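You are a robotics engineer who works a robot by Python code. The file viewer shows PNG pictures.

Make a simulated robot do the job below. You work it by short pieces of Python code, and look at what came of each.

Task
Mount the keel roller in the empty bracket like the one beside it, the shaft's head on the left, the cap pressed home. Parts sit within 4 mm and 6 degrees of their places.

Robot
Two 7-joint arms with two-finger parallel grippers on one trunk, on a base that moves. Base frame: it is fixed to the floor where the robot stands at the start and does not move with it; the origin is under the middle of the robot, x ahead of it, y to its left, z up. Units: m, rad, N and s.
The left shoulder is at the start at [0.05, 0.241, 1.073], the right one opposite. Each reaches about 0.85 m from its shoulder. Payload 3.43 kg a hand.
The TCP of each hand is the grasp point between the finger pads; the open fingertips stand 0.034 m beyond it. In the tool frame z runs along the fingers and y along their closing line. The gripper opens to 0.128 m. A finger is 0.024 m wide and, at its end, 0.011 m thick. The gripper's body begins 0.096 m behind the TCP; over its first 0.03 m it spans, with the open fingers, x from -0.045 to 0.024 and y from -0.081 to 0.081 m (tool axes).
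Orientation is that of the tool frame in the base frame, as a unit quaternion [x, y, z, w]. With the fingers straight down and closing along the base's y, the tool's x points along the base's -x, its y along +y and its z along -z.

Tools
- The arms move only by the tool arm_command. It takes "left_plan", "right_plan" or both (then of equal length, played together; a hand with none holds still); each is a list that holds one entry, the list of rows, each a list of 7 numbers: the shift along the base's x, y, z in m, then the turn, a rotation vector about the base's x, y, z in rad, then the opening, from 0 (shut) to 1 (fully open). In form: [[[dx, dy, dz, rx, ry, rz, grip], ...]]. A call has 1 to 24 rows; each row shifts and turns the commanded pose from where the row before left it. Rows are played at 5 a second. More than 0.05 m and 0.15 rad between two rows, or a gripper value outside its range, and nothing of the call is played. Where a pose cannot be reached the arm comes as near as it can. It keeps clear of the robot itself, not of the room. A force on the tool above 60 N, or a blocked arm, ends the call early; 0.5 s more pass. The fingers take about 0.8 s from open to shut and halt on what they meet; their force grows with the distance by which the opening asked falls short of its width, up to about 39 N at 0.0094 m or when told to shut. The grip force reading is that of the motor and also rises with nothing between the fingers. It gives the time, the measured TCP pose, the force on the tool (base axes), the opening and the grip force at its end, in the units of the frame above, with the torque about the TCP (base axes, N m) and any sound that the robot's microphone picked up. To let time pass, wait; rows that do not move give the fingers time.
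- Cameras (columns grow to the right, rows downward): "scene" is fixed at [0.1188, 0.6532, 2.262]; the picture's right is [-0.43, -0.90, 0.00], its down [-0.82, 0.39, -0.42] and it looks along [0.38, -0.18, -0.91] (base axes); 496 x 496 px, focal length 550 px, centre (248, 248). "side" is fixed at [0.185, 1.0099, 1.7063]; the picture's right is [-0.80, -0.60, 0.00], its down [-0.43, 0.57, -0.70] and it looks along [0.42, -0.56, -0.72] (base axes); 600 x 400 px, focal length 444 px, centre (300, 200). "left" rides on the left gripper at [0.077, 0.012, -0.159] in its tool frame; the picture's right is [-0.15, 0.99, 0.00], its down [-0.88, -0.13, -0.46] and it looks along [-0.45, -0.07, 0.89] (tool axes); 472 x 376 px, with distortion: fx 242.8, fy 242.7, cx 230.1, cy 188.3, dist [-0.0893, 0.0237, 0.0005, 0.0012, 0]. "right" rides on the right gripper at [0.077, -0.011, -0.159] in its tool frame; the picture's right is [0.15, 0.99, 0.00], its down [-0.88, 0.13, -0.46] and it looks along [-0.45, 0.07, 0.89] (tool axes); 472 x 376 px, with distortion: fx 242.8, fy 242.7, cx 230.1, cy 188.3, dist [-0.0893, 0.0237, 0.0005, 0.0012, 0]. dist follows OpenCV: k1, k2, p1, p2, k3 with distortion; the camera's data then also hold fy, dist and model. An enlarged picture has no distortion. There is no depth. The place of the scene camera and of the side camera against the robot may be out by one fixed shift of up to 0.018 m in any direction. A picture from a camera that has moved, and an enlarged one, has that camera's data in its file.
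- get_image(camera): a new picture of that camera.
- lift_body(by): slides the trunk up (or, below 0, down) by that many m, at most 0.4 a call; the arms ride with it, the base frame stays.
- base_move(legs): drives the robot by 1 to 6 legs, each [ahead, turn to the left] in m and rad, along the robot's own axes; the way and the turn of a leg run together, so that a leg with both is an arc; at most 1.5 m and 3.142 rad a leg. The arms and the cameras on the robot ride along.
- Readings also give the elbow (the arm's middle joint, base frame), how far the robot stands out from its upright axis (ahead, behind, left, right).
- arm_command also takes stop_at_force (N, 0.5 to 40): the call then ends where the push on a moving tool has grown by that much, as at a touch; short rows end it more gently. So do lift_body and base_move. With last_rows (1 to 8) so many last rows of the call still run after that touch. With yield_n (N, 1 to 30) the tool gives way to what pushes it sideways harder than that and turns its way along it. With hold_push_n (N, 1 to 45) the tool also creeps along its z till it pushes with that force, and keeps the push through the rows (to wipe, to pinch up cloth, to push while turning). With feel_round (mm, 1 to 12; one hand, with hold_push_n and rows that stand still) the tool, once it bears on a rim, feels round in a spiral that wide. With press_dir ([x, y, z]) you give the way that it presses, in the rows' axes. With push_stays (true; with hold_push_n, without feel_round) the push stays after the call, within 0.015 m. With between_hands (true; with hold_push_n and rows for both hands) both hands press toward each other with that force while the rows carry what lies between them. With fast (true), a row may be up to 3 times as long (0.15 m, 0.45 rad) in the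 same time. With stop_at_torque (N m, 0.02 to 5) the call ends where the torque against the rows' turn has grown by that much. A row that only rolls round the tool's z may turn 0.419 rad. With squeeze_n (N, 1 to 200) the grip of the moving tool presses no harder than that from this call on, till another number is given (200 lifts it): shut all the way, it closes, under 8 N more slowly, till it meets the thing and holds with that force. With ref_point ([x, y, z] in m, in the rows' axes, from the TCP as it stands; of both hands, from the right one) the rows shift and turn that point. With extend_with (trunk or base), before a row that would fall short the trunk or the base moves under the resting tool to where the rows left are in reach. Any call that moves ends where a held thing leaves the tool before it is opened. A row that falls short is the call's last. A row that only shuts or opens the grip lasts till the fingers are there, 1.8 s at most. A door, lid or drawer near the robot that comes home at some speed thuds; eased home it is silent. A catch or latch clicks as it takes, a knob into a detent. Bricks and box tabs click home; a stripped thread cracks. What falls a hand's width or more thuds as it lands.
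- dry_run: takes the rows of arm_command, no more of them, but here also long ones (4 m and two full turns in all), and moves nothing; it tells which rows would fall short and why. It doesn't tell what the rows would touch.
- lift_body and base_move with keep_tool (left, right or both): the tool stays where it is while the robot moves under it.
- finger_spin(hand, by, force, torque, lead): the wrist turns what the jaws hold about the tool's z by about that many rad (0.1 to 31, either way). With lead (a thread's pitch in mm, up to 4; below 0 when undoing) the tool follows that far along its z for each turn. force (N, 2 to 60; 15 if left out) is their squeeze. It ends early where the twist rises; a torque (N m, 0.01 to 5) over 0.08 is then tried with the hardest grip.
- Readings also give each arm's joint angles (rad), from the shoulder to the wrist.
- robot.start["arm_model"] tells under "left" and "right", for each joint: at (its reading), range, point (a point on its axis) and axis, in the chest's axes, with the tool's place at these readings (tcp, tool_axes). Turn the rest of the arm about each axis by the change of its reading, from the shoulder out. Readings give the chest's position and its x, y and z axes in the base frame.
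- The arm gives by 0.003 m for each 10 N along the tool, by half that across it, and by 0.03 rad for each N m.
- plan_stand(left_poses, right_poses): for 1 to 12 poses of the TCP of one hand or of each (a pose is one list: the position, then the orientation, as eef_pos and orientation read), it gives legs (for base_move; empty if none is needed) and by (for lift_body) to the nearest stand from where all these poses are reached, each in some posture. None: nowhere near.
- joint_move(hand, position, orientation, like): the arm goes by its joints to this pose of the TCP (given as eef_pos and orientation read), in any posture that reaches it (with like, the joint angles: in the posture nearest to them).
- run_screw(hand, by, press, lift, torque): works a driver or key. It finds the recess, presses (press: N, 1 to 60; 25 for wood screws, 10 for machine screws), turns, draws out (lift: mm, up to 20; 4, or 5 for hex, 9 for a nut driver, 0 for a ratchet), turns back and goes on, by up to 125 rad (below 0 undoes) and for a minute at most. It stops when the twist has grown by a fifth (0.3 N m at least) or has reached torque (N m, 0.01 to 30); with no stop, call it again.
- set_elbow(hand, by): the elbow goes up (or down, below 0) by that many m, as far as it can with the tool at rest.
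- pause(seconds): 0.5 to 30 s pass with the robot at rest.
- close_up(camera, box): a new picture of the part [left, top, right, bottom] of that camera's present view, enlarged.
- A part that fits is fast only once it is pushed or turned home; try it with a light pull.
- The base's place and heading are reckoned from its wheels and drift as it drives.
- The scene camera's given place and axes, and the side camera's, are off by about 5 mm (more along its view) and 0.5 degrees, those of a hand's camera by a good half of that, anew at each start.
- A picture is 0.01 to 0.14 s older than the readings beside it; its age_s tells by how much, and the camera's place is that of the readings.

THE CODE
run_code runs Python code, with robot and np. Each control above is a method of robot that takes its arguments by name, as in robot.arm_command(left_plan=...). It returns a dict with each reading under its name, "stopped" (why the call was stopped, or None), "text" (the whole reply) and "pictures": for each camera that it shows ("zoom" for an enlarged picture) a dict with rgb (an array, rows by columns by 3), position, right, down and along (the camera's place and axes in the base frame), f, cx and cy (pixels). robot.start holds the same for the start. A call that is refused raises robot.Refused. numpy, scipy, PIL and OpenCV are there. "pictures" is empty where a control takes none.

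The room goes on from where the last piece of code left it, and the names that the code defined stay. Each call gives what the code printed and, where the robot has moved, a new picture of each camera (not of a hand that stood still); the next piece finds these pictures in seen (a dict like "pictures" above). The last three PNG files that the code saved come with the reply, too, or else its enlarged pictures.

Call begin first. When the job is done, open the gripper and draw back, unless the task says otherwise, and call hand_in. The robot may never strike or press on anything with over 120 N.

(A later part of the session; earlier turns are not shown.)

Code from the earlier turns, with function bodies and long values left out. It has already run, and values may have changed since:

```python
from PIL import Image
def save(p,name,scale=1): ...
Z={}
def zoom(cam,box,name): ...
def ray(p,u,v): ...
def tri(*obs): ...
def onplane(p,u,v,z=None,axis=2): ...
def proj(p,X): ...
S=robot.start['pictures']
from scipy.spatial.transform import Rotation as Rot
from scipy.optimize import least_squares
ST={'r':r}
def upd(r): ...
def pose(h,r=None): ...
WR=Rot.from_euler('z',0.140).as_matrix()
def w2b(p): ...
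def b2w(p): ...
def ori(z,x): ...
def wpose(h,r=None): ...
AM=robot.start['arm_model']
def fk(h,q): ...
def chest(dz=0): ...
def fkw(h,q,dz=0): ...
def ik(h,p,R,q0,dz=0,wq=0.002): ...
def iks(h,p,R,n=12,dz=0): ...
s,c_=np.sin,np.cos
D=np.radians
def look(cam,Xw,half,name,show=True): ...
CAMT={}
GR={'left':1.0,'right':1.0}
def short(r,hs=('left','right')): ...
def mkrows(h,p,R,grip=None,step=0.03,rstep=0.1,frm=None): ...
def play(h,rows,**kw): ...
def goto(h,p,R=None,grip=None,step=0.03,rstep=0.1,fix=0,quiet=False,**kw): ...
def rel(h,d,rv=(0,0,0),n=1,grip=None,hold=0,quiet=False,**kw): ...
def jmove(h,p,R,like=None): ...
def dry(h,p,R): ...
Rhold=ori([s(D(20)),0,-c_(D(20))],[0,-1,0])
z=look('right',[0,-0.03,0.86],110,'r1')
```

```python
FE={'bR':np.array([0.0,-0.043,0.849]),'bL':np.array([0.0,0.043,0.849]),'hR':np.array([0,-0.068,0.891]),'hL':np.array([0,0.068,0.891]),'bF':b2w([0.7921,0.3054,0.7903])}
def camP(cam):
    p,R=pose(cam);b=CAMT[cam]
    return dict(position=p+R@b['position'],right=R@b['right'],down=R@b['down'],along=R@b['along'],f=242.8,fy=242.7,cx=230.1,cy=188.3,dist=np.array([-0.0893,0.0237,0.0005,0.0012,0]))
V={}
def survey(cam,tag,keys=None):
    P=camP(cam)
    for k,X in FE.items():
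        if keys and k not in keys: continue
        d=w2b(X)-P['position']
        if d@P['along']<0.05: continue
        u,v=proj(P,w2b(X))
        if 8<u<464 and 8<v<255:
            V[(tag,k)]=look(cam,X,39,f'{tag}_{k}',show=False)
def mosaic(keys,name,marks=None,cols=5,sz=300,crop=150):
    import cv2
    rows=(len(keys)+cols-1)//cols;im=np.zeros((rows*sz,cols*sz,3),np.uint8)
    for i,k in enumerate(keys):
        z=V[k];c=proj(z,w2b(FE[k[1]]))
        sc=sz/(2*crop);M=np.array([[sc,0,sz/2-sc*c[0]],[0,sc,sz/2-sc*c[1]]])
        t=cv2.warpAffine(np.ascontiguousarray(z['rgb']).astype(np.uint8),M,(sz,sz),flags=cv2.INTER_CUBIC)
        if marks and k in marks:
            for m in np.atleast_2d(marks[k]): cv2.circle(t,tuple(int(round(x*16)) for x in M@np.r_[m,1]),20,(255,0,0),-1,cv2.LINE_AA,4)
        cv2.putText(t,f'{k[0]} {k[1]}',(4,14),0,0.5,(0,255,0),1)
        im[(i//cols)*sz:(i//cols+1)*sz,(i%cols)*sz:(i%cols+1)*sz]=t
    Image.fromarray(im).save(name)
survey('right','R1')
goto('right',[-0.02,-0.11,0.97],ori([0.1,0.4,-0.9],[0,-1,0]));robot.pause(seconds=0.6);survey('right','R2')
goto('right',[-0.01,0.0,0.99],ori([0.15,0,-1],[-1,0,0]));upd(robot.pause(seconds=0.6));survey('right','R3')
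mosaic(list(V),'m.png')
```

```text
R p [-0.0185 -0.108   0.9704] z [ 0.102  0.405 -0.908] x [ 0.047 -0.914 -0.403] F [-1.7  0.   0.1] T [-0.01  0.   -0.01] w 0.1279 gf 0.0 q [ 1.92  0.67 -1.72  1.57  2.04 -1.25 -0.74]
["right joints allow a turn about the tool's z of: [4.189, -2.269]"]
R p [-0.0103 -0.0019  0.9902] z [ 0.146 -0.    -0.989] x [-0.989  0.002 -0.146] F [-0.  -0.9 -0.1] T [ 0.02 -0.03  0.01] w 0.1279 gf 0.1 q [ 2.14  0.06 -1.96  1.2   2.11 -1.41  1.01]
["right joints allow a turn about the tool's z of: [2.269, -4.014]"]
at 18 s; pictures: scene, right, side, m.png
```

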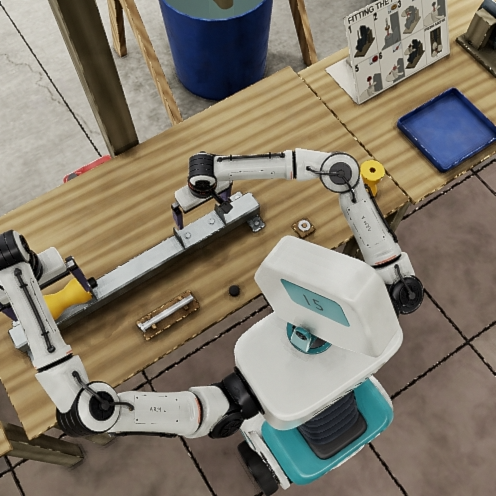

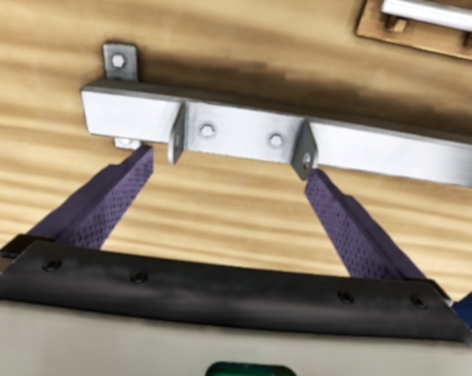

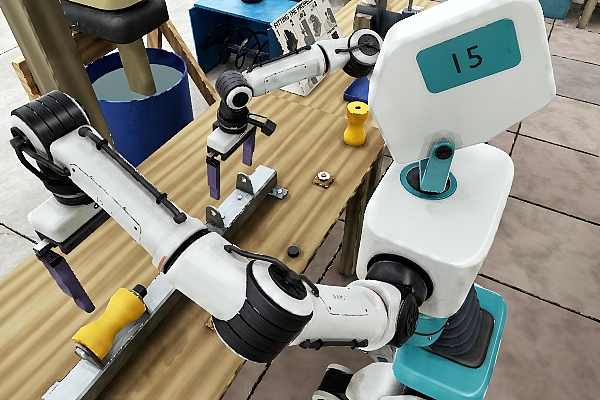

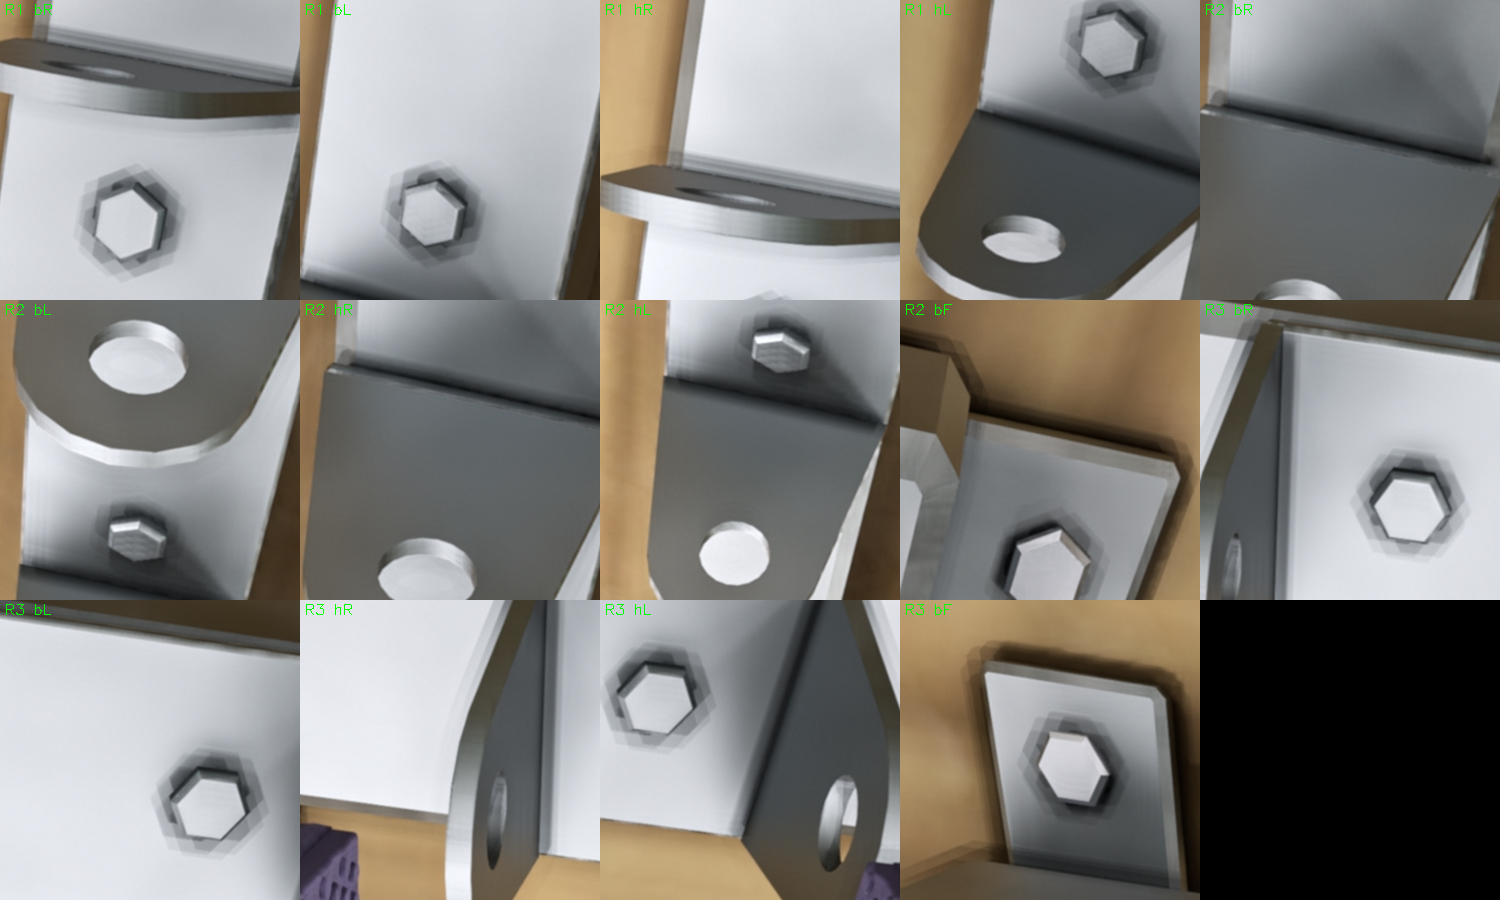

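```python
OBS=[]  # (feature, zoom, u, v)
def pick(keys,lst,cols=5,sz=300,crop=150):
    for feat,x,y in lst:
        i=int(y//sz)*cols+int(x//sz);k=keys[i];z=V[k];c=proj(z,w2b(FE[k[1]]));sc=sz/(2*crop)
        OBS.append((feat,z,c[0]+(x%sz-sz/2)/sc,c[1]+(y%sz-sz/2)/sc,k[0]))
keys=list(V)
pick(keys,[('bR',127,224),('bL',429,216),('hRo',727,196),('hLi',1024,239),('bL',136,545),('hRo',138,357),('hLi',734,553),('bF',1046,571),('bR',1405,510),('bL',208,809),('hRi',497,822),('hLi',838,823),('bF',1071,770)])
for ft in['bR','bL','hRo','hLi','bF']:
    X,e=tri(*[(o[1],o[2],o[3]) for o in OBS if o[0]==ft]);print(ft,b2w(X),e)
```

```text
bR [-0.0027 -0.0303  0.8767] [0.0026, 0.0026]
bL [-0.002   0.0506  0.8738] [0.0025, 0.0004, 0.0029]
hRo [-0.0029 -0.0614  0.9151] [0.0014, 0.0014]
hLi [-0.0022  0.0776  0.915 ] [0.0026, 0.0002, 0.0027]
bF [-0.0521 -0.1514  0.813 ] [0.0017, 0.0017]
at 18 s; pictures: none, as the robot has not moved
```

```python
FE={'bR':np.array([-0.002,-0.030,0.874]),'bL':np.array([-0.002,0.051,0.874]),'hR':np.array([-0.002,-0.059,0.914]),'hL':np.array([-0.002,0.079,0.914]),'bF':np.array([-0.052,-0.151,0.813])}
V0=dict(V);V.clear()
goto('right',[-0.01,0.02,1.01],ori([0.25,-0.1,-1],[-0.3,1,0]));upd(robot.pause(seconds=0.6));survey('right','R4')
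goto('right',[-0.02,-0.09,1.0],ori([0.1,0.75,-0.66],[0,0.66,0.75]));upd(robot.pause(seconds=0.6));survey('right','R5')
goto('right',[-0.01,-0.13,0.98],ori([0.0,0.95,-0.3],[0,0.3,0.95]));upd(robot.pause(seconds=0.6));survey('right','R6')
keys=list(V);mosaic(keys,'m.png')
```

```text
R p [-0.0113  0.021   1.0106] z [ 0.246 -0.092 -0.965] x [-0.247  0.957 -0.154] F [0.  0.3 1.1] T [0.03 0.02 0.  ] w 0.1279 gf 0.0 q [ 2.3  -0.11 -2.14  1.15  2.25 -1.35  2.3 ]
["right joints allow a turn about the tool's z of: [0.698, -5.411]"]
R p [-0.0194 -0.0911  0.9971] z [ 0.101  0.747 -0.657] x [-0.002  0.661  0.751] F [-0.8  0.3  0.5] T [ 0.    0.01 -0.01] w 0.1279 gf 0.1 q [ 1.99  0.81 -1.92  1.61  2.51 -0.92  2.12]
["right joints allow a turn about the tool's z of: [1.047, -5.411]"]
R p [-0.0116 -0.1282  0.9814] z [ 0.006  0.953 -0.303] x [0.    0.303 0.953] F [ 0.3 -0.3  0.2] T [-0.03  0.01  0.01] w 0.1279 gf 0.1 q [ 1.42  0.92 -1.4   1.43  2.67 -1.11  1.78]
["right joints allow a turn about the tool's z of: [1.222, -5.061]"]
at 27 s; pictures: scene, right, side, m.png
```

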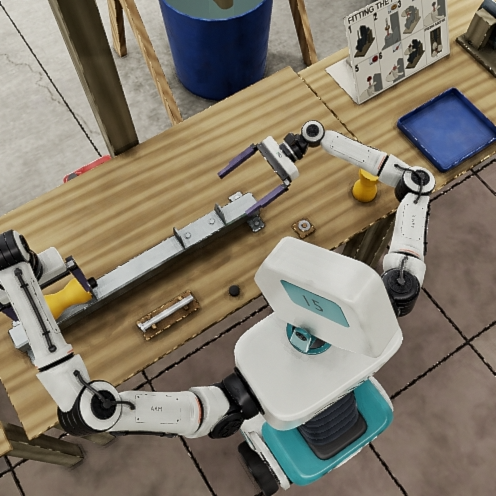

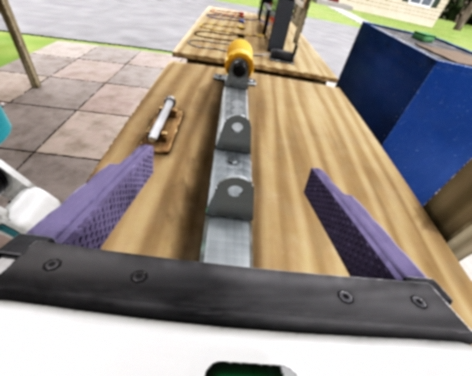

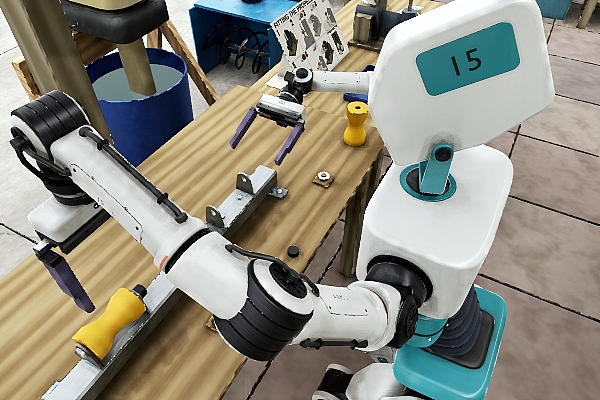

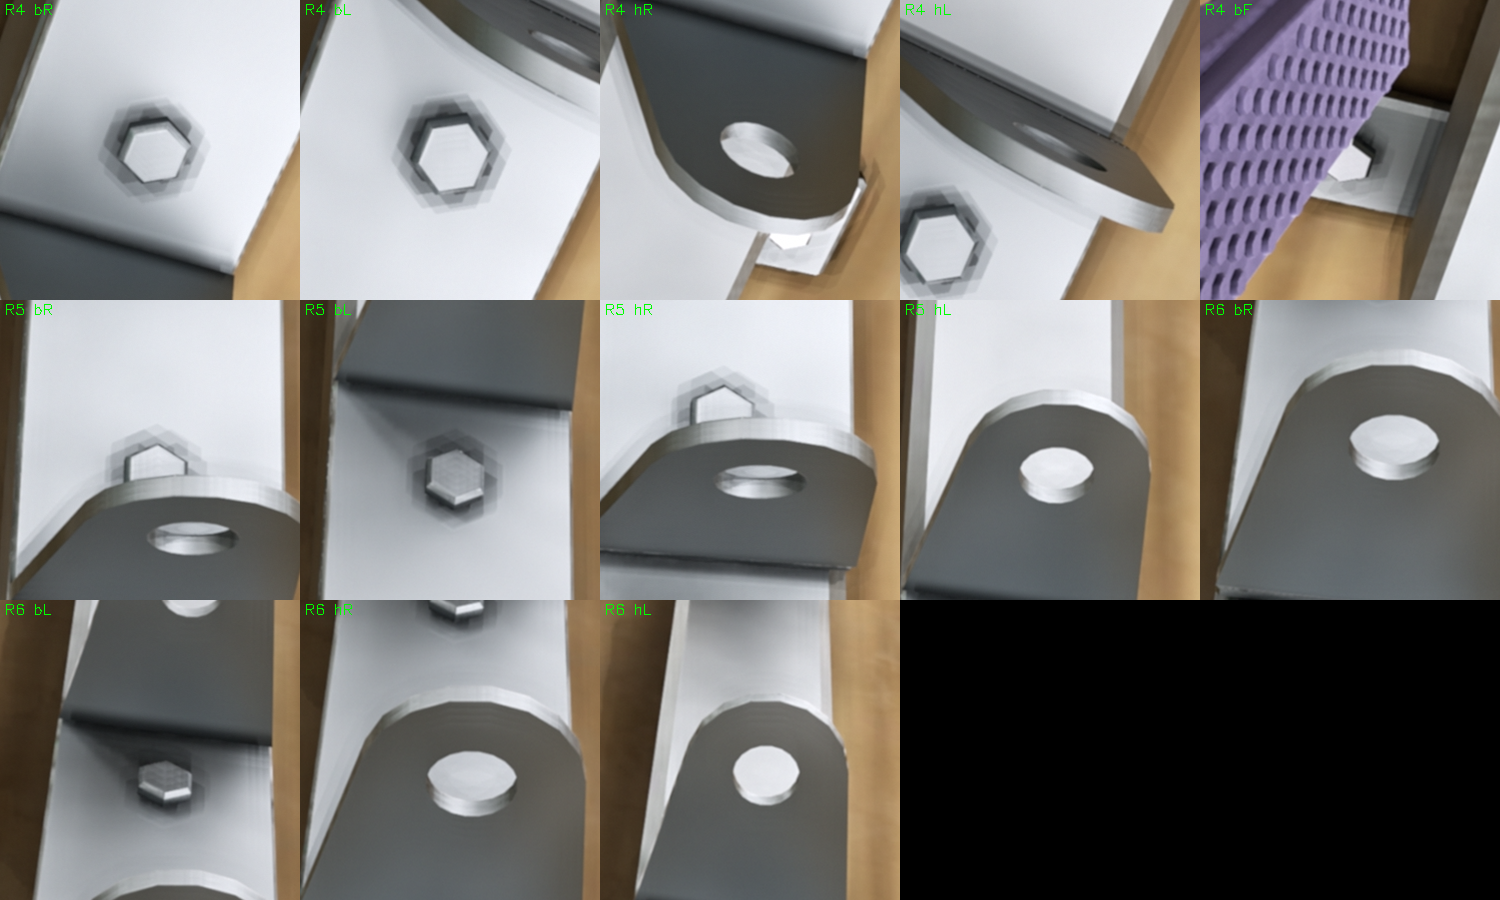

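```python
pick(keys,[('bR',156,153),('bL',448,158),('hRi',758,150),('hLo',1060,146),('bL',454,476),('hRo',760,482),('hLi',1057,475),('bL',165,776),('hRo',471,784),('hLi',766,775)])
CAL={'left':np.zeros(6),'right':np.zeros(6),'side':np.zeros(6),'scene':np.zeros(6)}
def cor(z,cal=None):
    cal=CAL[z['cam']] if cal is None else cal
    M=np.column_stack([z['right'],z['down'],z['along']]);U,_,Vt=np.linalg.svd(M);M=U@Vt
    M2=M@Rot.from_rotvec(cal[3:]).as_matrix()
    o={k:z[k] for k in('f','cx','cy','fy','dist') if k in z}
    o.update(position=z['position']+M@cal[:3],right=M2[:,0],down=M2[:,1],along=M2[:,2]);return o
def BA(cams,verbose=True):
    names=['bR','bL','hRo','hLi','bF']
    x0=np.r_[np.concatenate([FE[k] for k in['bR','bL','hR','hL','bF']]),0.004,np.zeros(6*len(cams))]
    def un(x):
        P={n:x[3*i:3*i+3] for i,n in enumerate(names)};ax=P['hLi']-P['hRo'];ax=ax/np.linalg.norm(ax)
        P['hRi']=P['hRo']+ax*x[15];P['hLo']=P['hLi']+ax*x[15]
        return P,{c:x[16+6*i:22+6*i] for i,c in enumerate(cams)}
    ob=[o for o in OBS if o[1]['cam'] in cams]
    def f(x):
        P,C=un(x);res=[]
        for ft,z,u,v,tag in ob:
            zz=cor(z,C[z['cam']]);X=w2b(P[ft]);dd=(X-zz['position'])@zz['along']
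            res+=list((proj(zz,X)-[u,v])*dd/z['f']/0.0003)
        for c in cams: res+=list(C[c]/(np.array([.003]*3+[.006]*3) if c in('left','right') else np.array([.03]*3+[.02]*3)))
        return np.array(res)
    sol=least_squares(f,x0);P,C=un(sol.x);sd=np.sqrt(np.diag(np.linalg.inv(sol.jac.T@sol.jac)))
    if verbose:
        for i,n in enumerate(names):print(n,P[n],sd[3*i:3*i+3])
        print('t',sol.x[15],C,sd[16:])
        for j,o in enumerate(ob):print(o[4],o[0],(sol.fun[2*j:2*j+2]*0.3).round(2),end='; ')
    return P,C
P,C=BA(['right'])
print(b2w(ST['r']['right_elbow']),ST['r']['chest position'])
```

```text
bR [ 0.     -0.0304  0.8693] [0.0003 0.0002 0.0007]
bL [-0.0007  0.0482  0.8704] [0.0002 0.0003 0.0003]
hRo [-0.0004 -0.0602  0.9114] [0.0002 0.0003 0.0003]
hLi [-0.0008  0.0742  0.911 ] [0.0003 0.0004 0.0003]
bF [-0.0495 -0.1487  0.8114] [0.0005 0.0005 0.0007]
t 0.0048069267687995765 {'right': array([-0.0003, -0.0052,  0.01  , -0.0043, -0.0044, -0.0016])} [0.0005 0.0005 0.0008 0.0016 0.0015 0.0028]
R1 bR [-0.54  0.41]; R1 bL [-0.06  0.52]; R1 hRo [-0.84  0.66]; R1 hLi [-0.58  0.48]; R2 bL [ 0.52 -0.02]; R2 hRo [0.44 0.84]; R2 hLi [0.62 0.2 ]; R2 bF [-0.68  0.03]; R3 bR [-0.26 -1.15]; R3 bL [-0.5  -1.29]; R3 hRi [-0.83 -0.98]; R3 hLi [-0.87 -0.74]; R3 bF [-0.16 -0.57]; R4 bR [0.56 0.34]; R4 bL [1.23 0.5 ]; R4 hRi [ 1.1  -0.07]; R4 hLo [ 0.83 -0.17]; R5 bL [ 1.58 -0.43]; R5 hRo [0.88 0.43]; R5 hLi [1.12 0.21]; R6 bL [-1.21  0.22]; R6 hRo [-1.16  0.59]; R6 hLi [-1.18 -0.08]; [-0.2873 -0.4798  1.0433] [0.2897, 0.4003, 1.0704]
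at 27 s; pictures: none, as the robot has not moved
```

```python
def zoomc(cam,u,v,half,name,show=True,sc=1):
    W,H=(472,376) if cam in('left','right') else S[cam]['rgb'].shape[1::-1]
    hv=half*H/W;u=np.clip(u,half,W-half);v=np.clip(v,hv,H-hv)
    z=robot.close_up(camera=cam,box=[int(round(u-half)),int(round(v-hv)),int(round(u+half)),int(round(v+hv))])['pictures']['zoom']
    z['cam']=cam;z['lp']=pose('left');z['rp']=pose('right')
    if cam in('left','right'): z['tcp']=pose(cam);z['w']=ST['r'][cam+'_width']
    Z[name]=z
    if show: save(z,name+'.png',sc)
    return z
def side_by(names,out,sc=1):
    ims=[np.asarray(Z[n]['rgb']).astype(np.uint8) for n in names];H=max(i.shape[0] for i in ims)
    ims=[np.pad(i,((0,H-i.shape[0]),(0,0),(0,0))) for i in ims]
    save(np.hstack(ims),out,sc)
zoomc('right',140,160,39,'fa',False);zoomc('right',320,182,39,'fb',False)
rel('right',[0,0,0],grip=0.15,hold=4)
zoomc('right',232,172,39,'fc',False)
side_by(['fa','fb','fc'],'m.png')
def projtool(z,Xt,cal=None):
    p,R=z['tcp'];return proj(cor(z,cal),p+R@np.array(Xt))
for n in['fa','fb','fc']:
    w=Z[n]['w']/2
    for cal in[np.zeros(6),C['right']]:
        print(n,[projtool(Z[n],[sx*0.012,sy*w,0.034],cal).round(0) for sy in(-1,1) for sx in(1,-1)])
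```

```text
R p [-0.0108 -0.1287  0.9812] z [ 0.002  0.953 -0.303] x [0.004 0.303 0.953] F [ 1.3  0.2 -0.3] T [-0.03 -0.02 -0.04] w 0.0197 gf 0.0 q [ 1.42  0.91 -1.4   1.42  2.68 -1.12  1.78]
["right joints allow a turn about the tool's z of: [1.222, -5.061]"]
fa [array([328.,  96.]), array([328., 251.]), array([1201.,  219.]), array([1157.,  361.])]
fa [array([314., 114.]), array([315., 275.]), array([1232.,  243.]), array([1184.,  391.])]
fb [array([-741.,  -38.]), array([-742.,  119.]), array([142.,  87.]), array([ 97., 231.])]
fb [array([-756.,  -19.]), array([-755.,  144.]), array([174., 111.]), array([125., 261.])]
fc [array([164.,  69.]), array([143., 225.]), array([305.,  89.]), array([277., 243.])]
fc [array([170.,  91.]), array([148., 253.]), array([318., 112.]), array([288., 272.])]
at 29 s; pictures: scene, right, side, m.png
```

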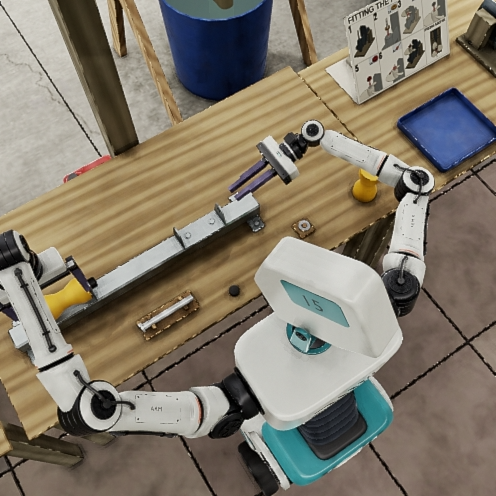

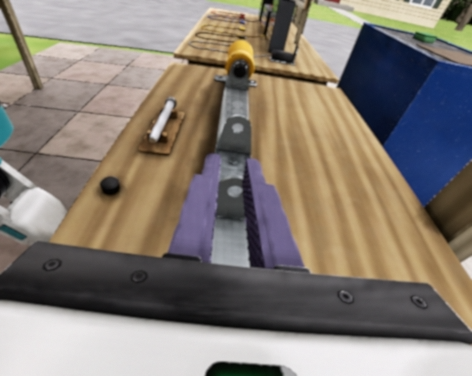

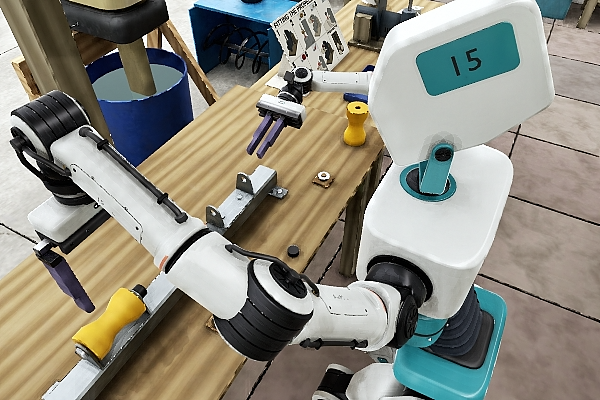

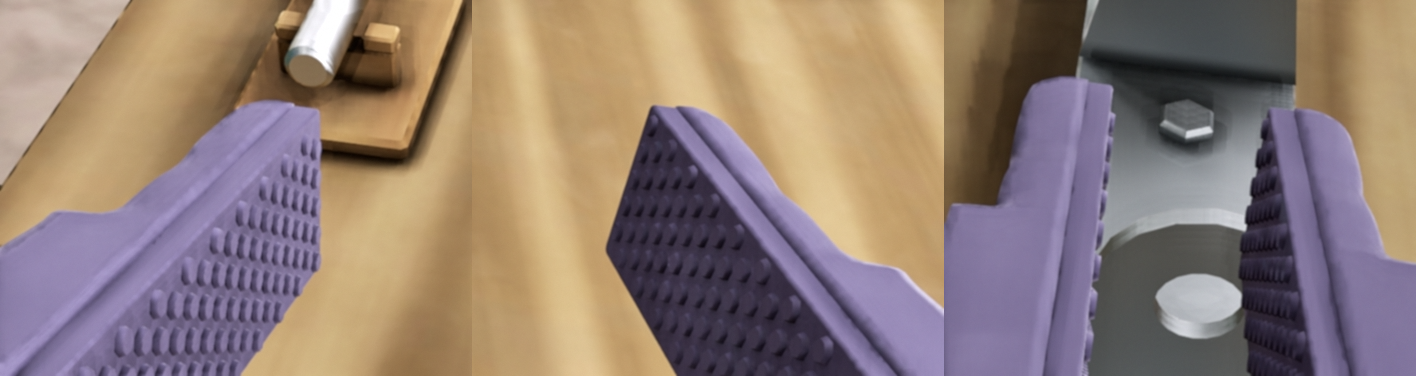

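```python
FOBS=[(Z['fa'],1,-1,319,109),(Z['fa'],-1,-1,318,268),(Z['fb'],1,1,181,106),(Z['fb'],-1,1,135,249),(Z['fc'],1,-1,168,85),(Z['fc'],1,1,325,108)]
def BA(cams,verbose=True):
    names=['bR','bL','hRo','hLi','bF']
    ob=[o for o in OBS if o[1]['cam'] in cams];tags=sorted({o[4] for o in ob if o[1]['cam'] in('left','right')})
    n0=19+6*len(cams)
    x0=np.r_[np.concatenate([FE[k] for k in['bR','bL','hR','hL','bF']]),0.004,0.012,0.0007,0.034,np.zeros(6*len(cams)+6*len(tags))]
    def un(x):
        P={n:x[3*i:3*i+3] for i,n in enumerate(names)};ax=P['hLi']-P['hRo'];ax=ax/np.linalg.norm(ax)
        P['hRi']=P['hRo']+ax*x[15];P['hLo']=P['hLi']+ax*x[15]
        return P,{c:x[19+6*i:25+6*i] for i,c in enumerate(cams)},{t:x[n0+6*i:n0+6+6*i] for i,t in enumerate(tags)}
    def f(x):
        P,C,T=un(x);res=[]
        for ft,z,u,v,tag in ob:
            zz=cor(z,C[z['cam']]);X=w2b(P[ft])
            if tag in T:
                p=z['tcp'][0];X=X+T[tag][:3]+np.cross(T[tag][3:],X-p)
            dd=(X-zz['position'])@zz['along']
            res+=list((proj(zz,X)-[u,v])*dd/z['f']/0.0003)
        for z,sx,sy,u,v in FOBS:
            if z['cam'] in cams: res+=list((projtool(z,[sx*x[16],sy*(z['w']/2+x[17]),x[18]],C[z['cam']])-[u,v])*0.2/z['f']/0.0004)
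        res+=[(x[16]-.012)/.0005,(x[17]-.0007)/.0005,(x[18]-.034)/.0007,(P['bR'][2]-P['bL'][2])/.0002,(P['hRo'][2]-P['hLi'][2])/.0002]
        for c in cams: res+=list(C[c]/(np.array([.003,.003,.008]+[.006]*3) if c in('left','right') else np.array([.03]*3+[.02]*3)))
        for t in tags: res+=list(T[t]/np.array([.0005]*3+[.002]*3))
        return np.array(res)
    sol=least_squares(f,x0,x_scale=1e-3);P,C,T=un(sol.x);sd=np.sqrt(np.diag(np.linalg.inv(sol.jac.T@sol.jac)))
    if verbose:
        for i,n in enumerate(names):print(n,P[n],sd[3*i:3*i+3])
        print('t,hw,d,zt',sol.x[15:19],C,sd[19:n0],'cost',sol.cost*2,len(sol.fun)-len(x0))
        for t in tags: print(t,T[t]*1000)
        print('max res mm',np.abs(sol.fun[:2*len(ob)]).max()*0.3)
    return P,C
P,C=BA(['right']);CAL.update(C)
goto('right',[-0.14,-0.25,1.0],ori([0,0.3,-1],[0,1,0]),grip=1.0)
goto('right',[-0.14,-0.265,0.92],ori([0,0.2,-1],[0,1,0]));upd(robot.pause(seconds=0.6))
look('right',[-0.138,-0.268,0.825],45,'w1')
```

```text
bR [-0.0002 -0.0305  0.8704] [0.0004 0.0004 0.0006]
bL [-0.0006  0.0483  0.8705] [0.0003 0.0005 0.0006]
hRo [-0.0004 -0.0601  0.9113] [0.0003 0.0004 0.0006]
hLi [-0.0005  0.0745  0.9112] [0.0004 0.0006 0.0006]
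bF [-0.0511 -0.1493  0.8121] [0.0006 0.0007 0.0011]
t,hw,d,zt [0.004  0.0117 0.0007 0.0343] {'right': array([-0.0017, -0.0032,  0.0091,  0.0012, -0.0007,  0.0019])} [0.0004 0.0005 0.0011 0.0018 0.0018 0.0024] cost 50.33296230606405 44
R1 [-0.2285 -0.3861 -0.093  -0.1912  0.0962 -0.9425]
R2 [ 0.6521  0.0816  0.0106 -0.3363 -0.2786 -0.4594]
R3 [ 0.8215  0.6996  0.4274  0.6001 -1.5668  0.4856]
R4 [-0.8708 -0.2743 -0.271   0.0507  1.7091  0.2875]
R5 [-0.9179 -0.3032 -0.1458 -0.7753  1.6371  1.2094]
R6 [ 0.5423  0.1799  0.0776  0.4374 -0.8289 -1.9528]
max res mm 0.41622146419712847
R p [-0.1402 -0.2514  1.001 ] z [ 0.007  0.288 -0.957] x [0.002 0.957 0.288] F [ 0.4 -0.8 -0.5] T [0.03 0.01 0.  ] w 0.128 gf 0.1 q [ 1.94  1.12 -1.51  1.91  2.05 -1.66  2.44]
["right joints allow a turn about the tool's z of: [0.524, -5.585]"]
R p [-0.1413 -0.262   0.9183] z [-0.009  0.198 -0.98 ] x [-0.003  0.98   0.198] F [-0.7 -0.6  0.7] T [ 0.02 -0.03  0.  ] w 0.128 gf 0.0 q [ 1.8   1.16 -1.58  2.    1.87 -1.56  2.43]
["right joints allow a turn about the tool's z of: [0.524, -5.411]"]
at 33 s; pictures: scene, right, side, w1.png
```

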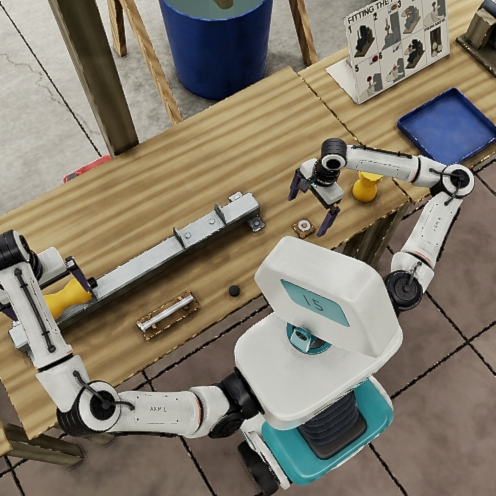

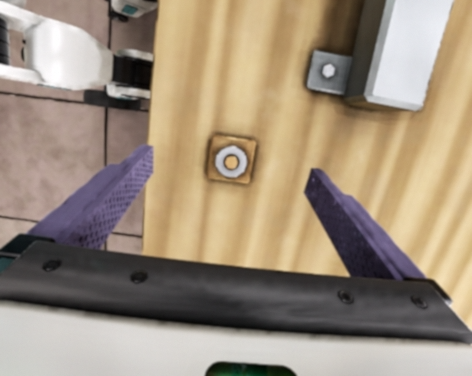

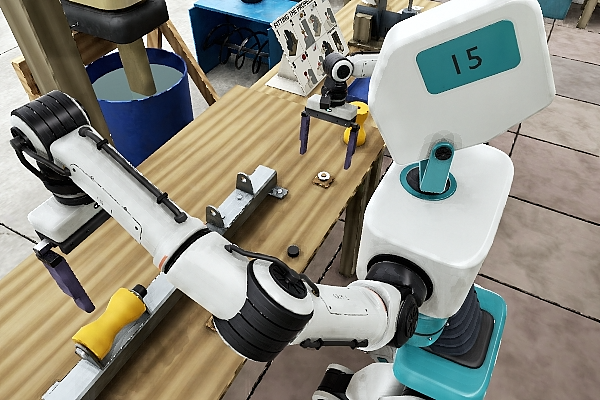

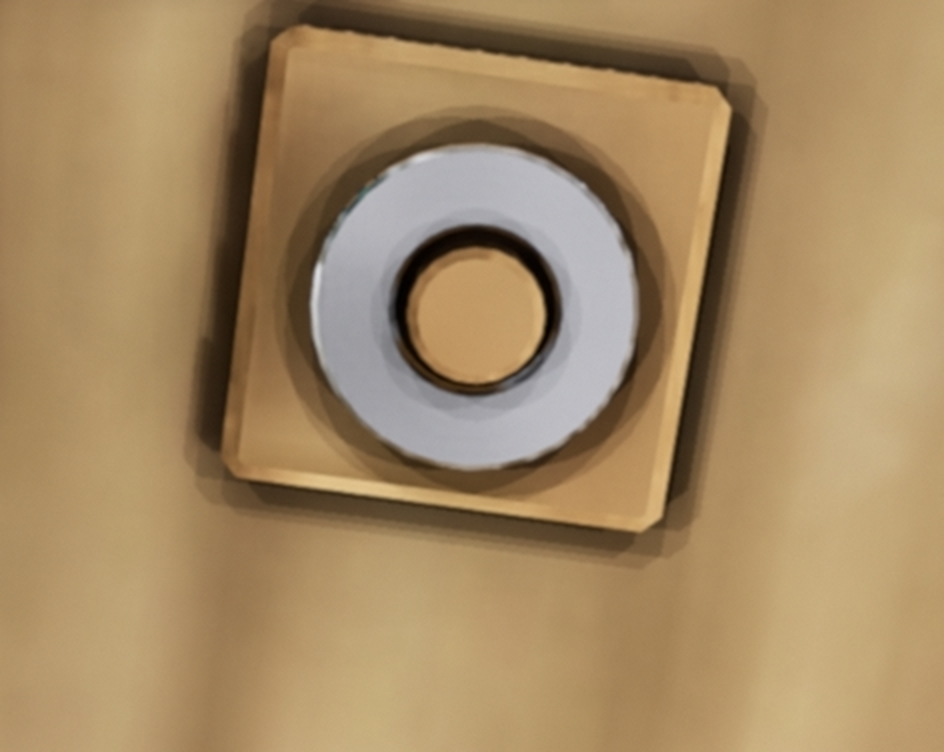

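```python
goto('right',[-0.17,-0.27,0.93],ori([0.6,0,-0.8],[-0.3,1,0]));upd(robot.pause(seconds=0.6))
look('right',[-0.138,-0.268,0.825],45,'w2')
Rpick=ori([1,0,0],[0,0,1])
def simpath(h,wps,q0=None,dz=0):
    q=np.array(ST['r'][h+'_joint angles'] if q0 is None else q0);p0,R0,_=fkw(h,q,dz)
    for p,R in wps:
        rv=Rot.from_matrix(R@R0.T).as_rotvec();worst=9;we=0
        for t in np.linspace(0,1,9)[1:]:
            pp=p0+(np.array(p)-p0)*t;RR=Rot.from_rotvec(rv*t).as_matrix()@R0;qp=q.copy()
            rg=np.array(AM[h]['range']);mid=rg.mean(1);half=(rg[:,1]-rg[:,0])/2
            def f(q):
                a,b,_=fkw(h,q,dz);return np.r_[a-pp,0.3*Rot.from_matrix(b@RR.T).as_rotvec(),0.002*((q-mid)/half)**3,0.004*(q-qp)]
            so=least_squares(f,np.clip(q,rg[:,0]+1e-3,rg[:,1]-1e-3),bounds=(rg[:,0],rg[:,1]));q=so.x
            worst=min(worst,np.min(np.minimum(q-rg[:,0],rg[:,1]-q)));we=max(we,np.linalg.norm(so.fun[:6]))
        print(np.round(p,3),q.round(2),'margin',round(worst,2),'err',round(we,4),'elbow',fkw(h,q,dz)[2][3].round(2));p0,R0=np.array(p),R
    return q
simpath('right',[([-0.2,-0.45,1.05],ori([0.8,0,-0.6],[0.6,0,0.8])),([-0.24,-0.5,0.95],Rpick),([-0.14,-0.5,0.866],Rpick),([-0.14,-0.5,1.0],Rpick),([-0.05,-0.1,1.05],Rhold),([0,0,0.911],Rhold)])
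```

```text
R p [-0.1619 -0.2698  0.9283] z [ 0.472  0.031 -0.881] x [-0.162  0.985 -0.053] F [-0.  -0.1 -0.1] T [0.03 0.05 0.01] w 0.128 gf 0.1 q [ 1.83  1.35 -1.54  2.51  1.4  -1.46  2.56]
['right hand out of reach, approached as far as the arm can: row 7 (row 7: joint 4 at its end (1 is at the shoulder); short by 0.004 m and 0.087 rad)', "right joints allow a turn about the tool's z of: [0.349, -5.585]"]
[-0.2  -0.45  1.05] [ 0.94  2.57 -0.87  2.39  2.27 -0.48  3.  ] margin 0.0 err 0.0046 elbow [-0.68 -0.42  1.23]
[-0.24 -0.5   0.95] [ 1.84  2.57 -2.01  2.26  2.86 -0.29  1.47] margin 0.0 err 0.0391 elbow [-0.73 -0.43  1.  ]
[-0.14  -0.5    0.866] [ 2.3   2.55 -2.47  2.06  2.66 -0.21  1.33] margin 0.0 err 0.0304 elbow [-0.67 -0.42  0.89]
[-0.14 -0.5   1.  ] [ 1.88  2.32 -1.98  2.29  2.45 -0.    1.99] margin 0.04 err 0.0 elbow [-0.68 -0.48  1.01]
[-0.05 -0.1   1.05] [-1.15  1.62  0.59  2.51  2.86  0.67  3.  ] margin 0.0 err 0.3765 elbow [-0.46 -0.55  1.07]
[0.    0.    0.911] [-1.15  1.7   0.47  2.51  2.86  0.62  3.  ] margin 0.0 err 0.3881 elbow [-0.44 -0.55  1.08]
at 35 s; pictures: scene, right, side, w2.png
```

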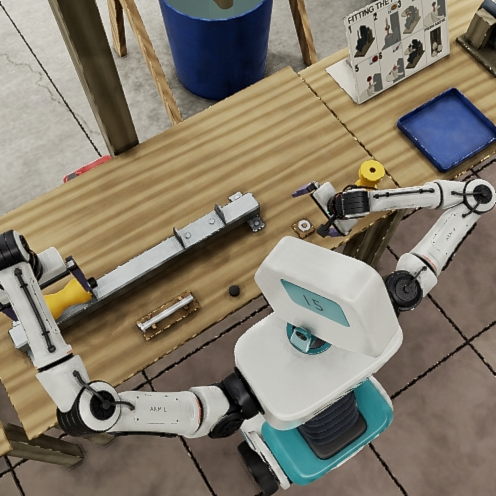

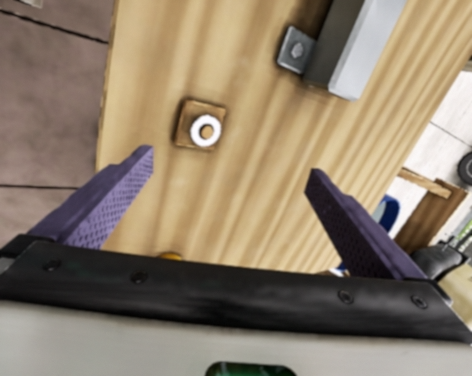

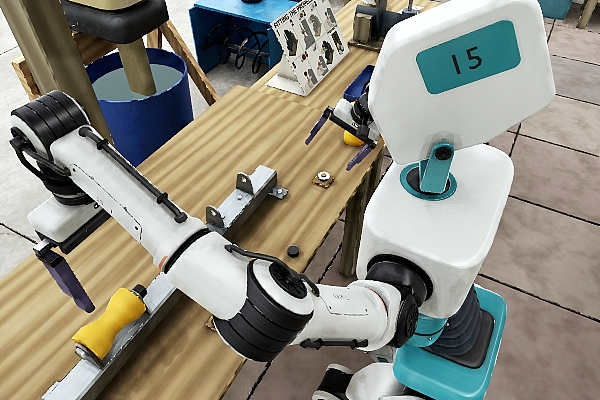

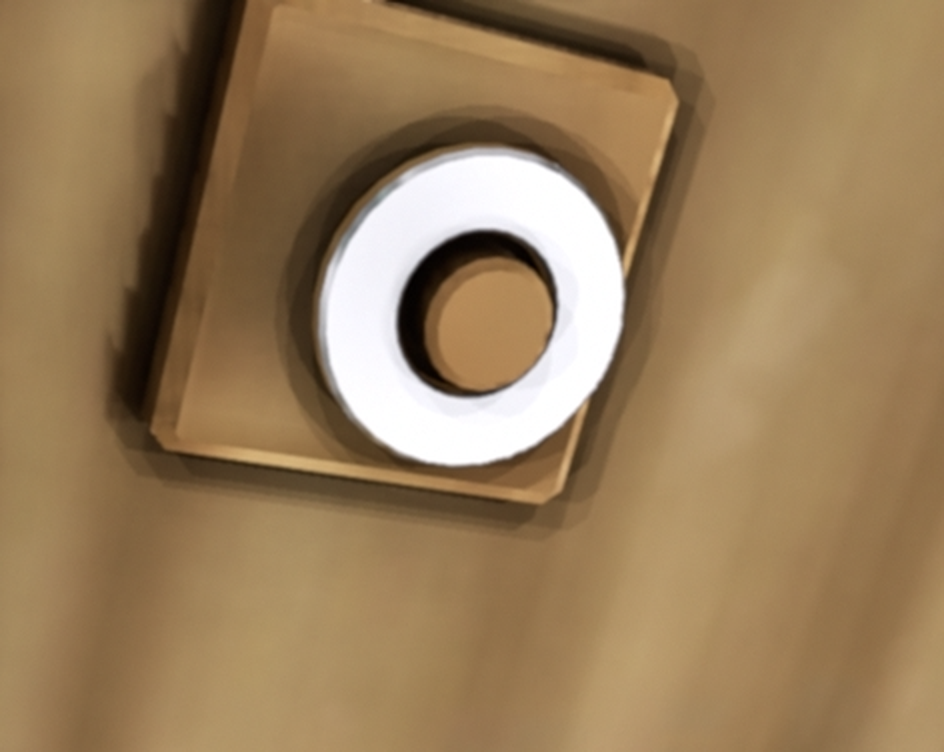

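```python
Xw,e=tri((cor(Z['w1']),474/2,307/2),(cor(Z['w2']),473/2,309/2));print('washer',b2w(Xw),e)
print('dia',326/2*((Xw-cor(Z['w1'])['position'])@Z['w1']['along'])/Z['w1']['f'],'hole',167/2*((Xw-cor(Z['w1'])['position'])@Z['w1']['along'])/Z['w1']['f'])
qh=[1.76,0.18,-1.69,1.49,1.42,-1.41,-0.25]
for yaw in[0,-25,20]:
    print('yaw',yaw)
    Rp=ori([c_(D(yaw)),s(D(yaw)),0],[0,0,1])
    simpath('right',[([-0.02,-0.1,1.05],Rhold),([-0.08,-0.45,1.02],ori([0.8,-0.1,-0.6],[0,-1,0.3])),([-0.14,-0.5,1.0],Rp),([-0.14,-0.5,0.866],Rp),(np.array([-0.14,-0.5,0.88])-0.08*Rp[:,2],Rp)],q0=qh)
```

```text
washer [-0.1399 -0.2607  0.8217] [0.0005, 0.0005]
dia 0.033606226709752905 hole 0.017215459694873418
yaw 0
[-0.02 -0.1   1.05] [ 2.06  0.45 -1.59  1.58  1.7  -1.61 -0.44] margin 0.4 err 0.0 elbow [-0.23 -0.36  1.21]
[-0.08 -0.45  1.02] [ 1.99  1.75 -1.61  2.25  1.2  -1.16 -1.2 ] margin 0.25 err 0.0 elbow [-0.52 -0.55  1.06]
[-0.14 -0.5   1.  ] [ 1.88  2.32 -1.98  2.29  0.09  0.   -1.94] margin 0.08 err 0.0001 elbow [-0.68 -0.48  1.01]
[-0.14  -0.5    0.866] [ 2.25  2.5  -2.48  2.06 -0.13  0.19 -2.13] margin 0.06 err 0.0001 elbow [-0.67 -0.44  0.91]
[-0.22 -0.5   0.88] [ 1.86  2.57 -2.34  2.16  0.4   0.39 -2.57] margin 0.0 err 0.0001 elbow [-0.73 -0.42  0.99]
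yaw -25
[-0.02 -0.1   1.05] [ 2.06  0.45 -1.59  1.58  1.7  -1.61 -0.44] margin 0.4 err 0.0 elbow [-0.23 -0.36  1.21]
[-0.08 -0.45  1.02] [ 1.99  1.75 -1.61  2.25  1.2  -1.16 -1.2 ] margin 0.25 err 0.0 elbow [-0.52 -0.55  1.06]
[-0.14 -0.5   1.  ] [ 1.54  2.05 -1.92  2.51 -0.48 -0.93 -1.28] margin 0.0 err 0.0146 elbow [-0.62 -0.53  1.07]
[-0.14  -0.5    0.866] [ 1.1   1.69 -2.07  2.28 -0.9  -1.35 -0.83] margin 0.0 err 0.0019 elbow [-0.51 -0.55  1.07]
[-0.213 -0.466  0.88 ] [ 0.73  1.76 -1.95  2.48 -1.08 -1.57 -0.82] margin 0.04 err 0.0 elbow [-0.52 -0.55  1.1 ]
yaw 20
[-0.02 -0.1   1.05] [ 2.06  0.45 -1.59  1.58  1.7  -1.61 -0.44] margin 0.4 err 0.0 elbow [-0.23 -0.36  1.21]
[-0.08 -0.45  1.02] [ 1.99  1.75 -1.61  2.25  1.2  -1.16 -1.2 ] margin 0.25 err 0.0 elbow [-0.52 -0.55  1.06]
[-0.14 -0.5   1.  ] [ 1.34  2.14 -1.71  1.98  0.53  0.62 -2.22] margin 0.16 err 0.0001 elbow [-0.64 -0.51  1.11]
[-0.14  -0.5    0.866] [ 1.59  1.95 -2.29  1.78  0.72  0.8  -2.64] margin 0.27 err 0.0001 elbow [-0.59 -0.54  1.06]
[-0.215 -0.527  0.88 ] [ 1.42  2.12 -2.18  1.78  0.6   0.97 -2.53] margin 0.3 err 0.0 elbow [-0.64 -0.52  1.08]
at 35 s; pictures: none, as the robot has not moved
```

```python
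goto('right',[-0.08,-0.25,1.06],ori([0.2,0,-1],[-0.3,1,0]))
goto('right',[-0.06,-0.25,1.06],ori([0.2,0,-1],[-1,0,0]),rstep=0.14)
goto('right',[-0.06,-0.25,1.06],Rhold,rstep=0.14)
goto('right',[-0.08,-0.45,1.06],ori([0.8,0,-0.6],[0,-1,0.3]))
upd(robot.pause(seconds=0.6))
look('right',[-0.139,-0.492,0.88],110,'ro1')
```

```text
R p [-0.0794 -0.2484  1.0601] z [ 0.193 -0.001 -0.981] x [-0.284  0.957 -0.057] F [-0.7 -0.1  0.6] T [ 0.    0.   -0.03] w 0.128 gf 0.1 q [ 2.06  0.86 -1.5   1.75  1.82 -1.83  2.2 ]
["right joints allow a turn about the tool's z of: [0.873, -5.236]"]
R p [-0.0587 -0.2527  1.0603] z [ 0.197  0.    -0.98 ] x [-0.98  -0.001 -0.197] F [-0.3 -0.3 -0.8] T [0.01 0.01 0.02] w 0.128 gf 0.1 q [ 1.98  0.82 -1.42  1.66  1.75 -1.86  0.87]
["right joints allow a turn about the tool's z of: [2.094, -3.84]"]
R p [-0.0602 -0.2492  1.0598] z [ 0.341 -0.003 -0.94 ] x [-0.008 -1.     0.   ] F [-0.3  1.4 -0.1] T [0.03 0.02 0.01] w 0.128 gf 0.1 q [ 1.93  0.89 -1.34  1.83  1.64 -1.8  -0.62]
["right joints allow a turn about the tool's z of: [3.665, -2.269]"]
R p [-0.081  -0.4508  1.0612] z [ 0.799  0.006 -0.601] x [ 0.146 -0.972  0.184] F [ 0.   0.2 -0.3] T [ 0.03  0.03 -0.03] w 0.128 gf 0.0 q [ 1.81  1.73 -1.31  2.14  1.44 -1.16 -1.36]
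["right joints allow a turn about the tool's z of: [4.363, -1.571]"]
at 45 s; pictures: scene, right, side, ro1.png
```

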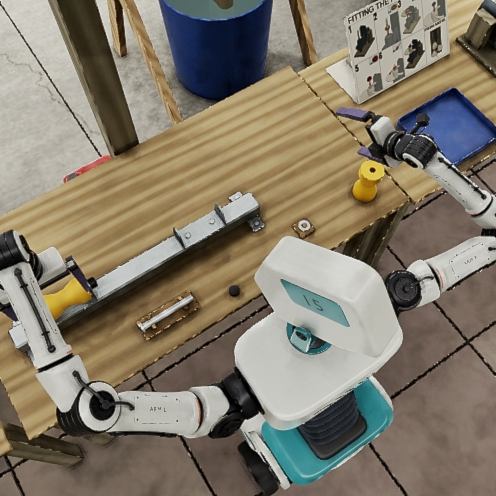

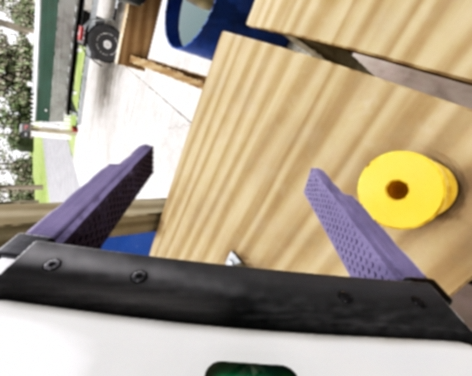

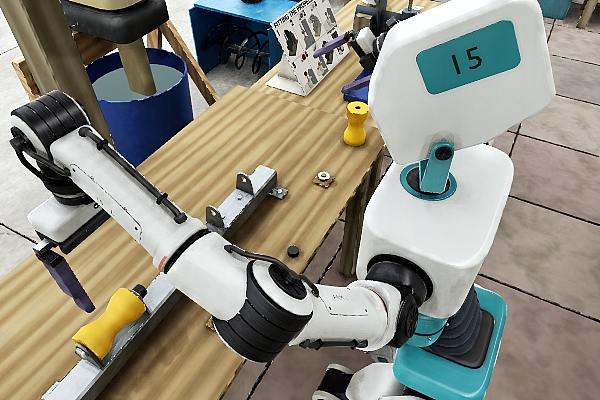

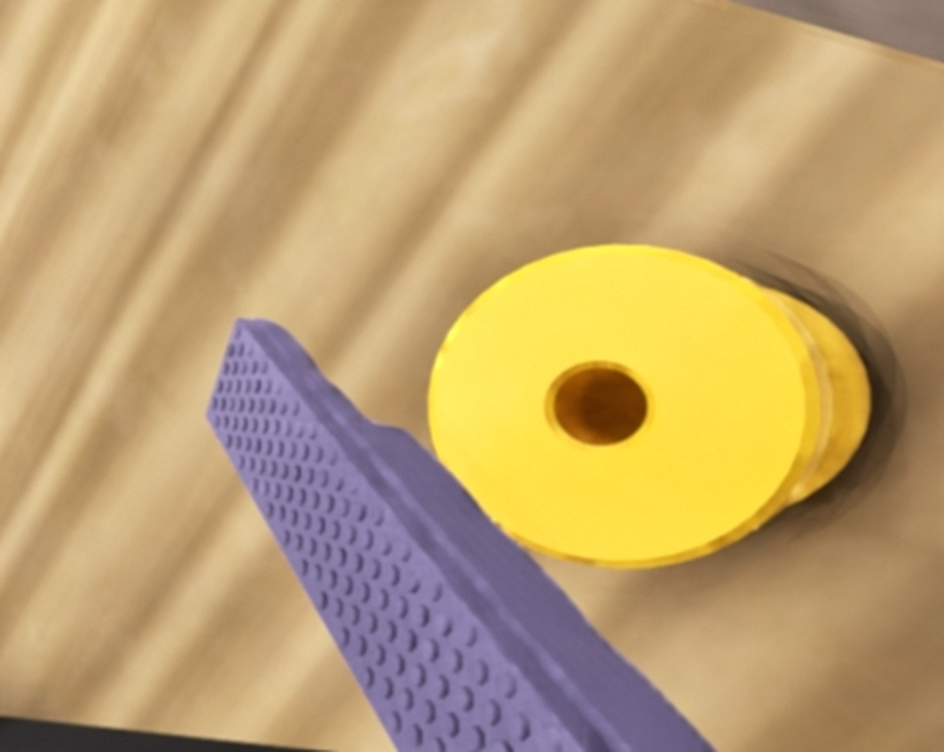

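```python
Rp=ori([c_(D(20)),s(D(20)),0],[0,0,1])
goto('right',[-0.16,-0.50,1.03],ori([c_(D(20)),s(D(20)),-0.2],[0,0,1]))
goto('right',np.array([-0.139,-0.492,0.95])-0.085*Rp[:,2],Rp)
upd(robot.pause(seconds=0.6))
look('right',[-0.139,-0.492,0.91],70,'ro2')
```

```text
R p [-0.1381 -0.4828  1.0405] z [ 0.944  0.184 -0.274] x [ 0.321 -0.325  0.89 ] F [-0.5  1.5 -0.8] T [ 0.02 -0.   -0.03] w 0.128 gf 0.1 q [ 2.25  2.23 -1.78  2.21  1.72 -0.81 -3.01]
['right hand out of reach, approached as far as the arm can: row 12 (row 12: joint 7 at its end (1 is at the shoulder); short by 0.005 m and 0.07 rad)', "right joints allow a turn about the tool's z of: [6.283, 0.0]"]
R p [-0.1383 -0.4831  1.0388] z [ 0.945  0.179 -0.272] x [ 0.318 -0.324  0.891] F [ 0.2 -0.7 -0.3] T [ 0.01 -0.    0.01] w 0.128 gf 0.0 q [ 2.36  2.26 -1.83  2.21  1.68 -0.88 -3.01]
['right hand out of reach, approached as far as the arm can: row 1 (row 1: joint 7 at its end (1 is at the shoulder); short by 0.02 m and 0.087 rad)', "right joints allow a turn about the tool's z of: [6.283, 0.0]"]
at 49 s; pictures: scene, right, side, ro2.png
```

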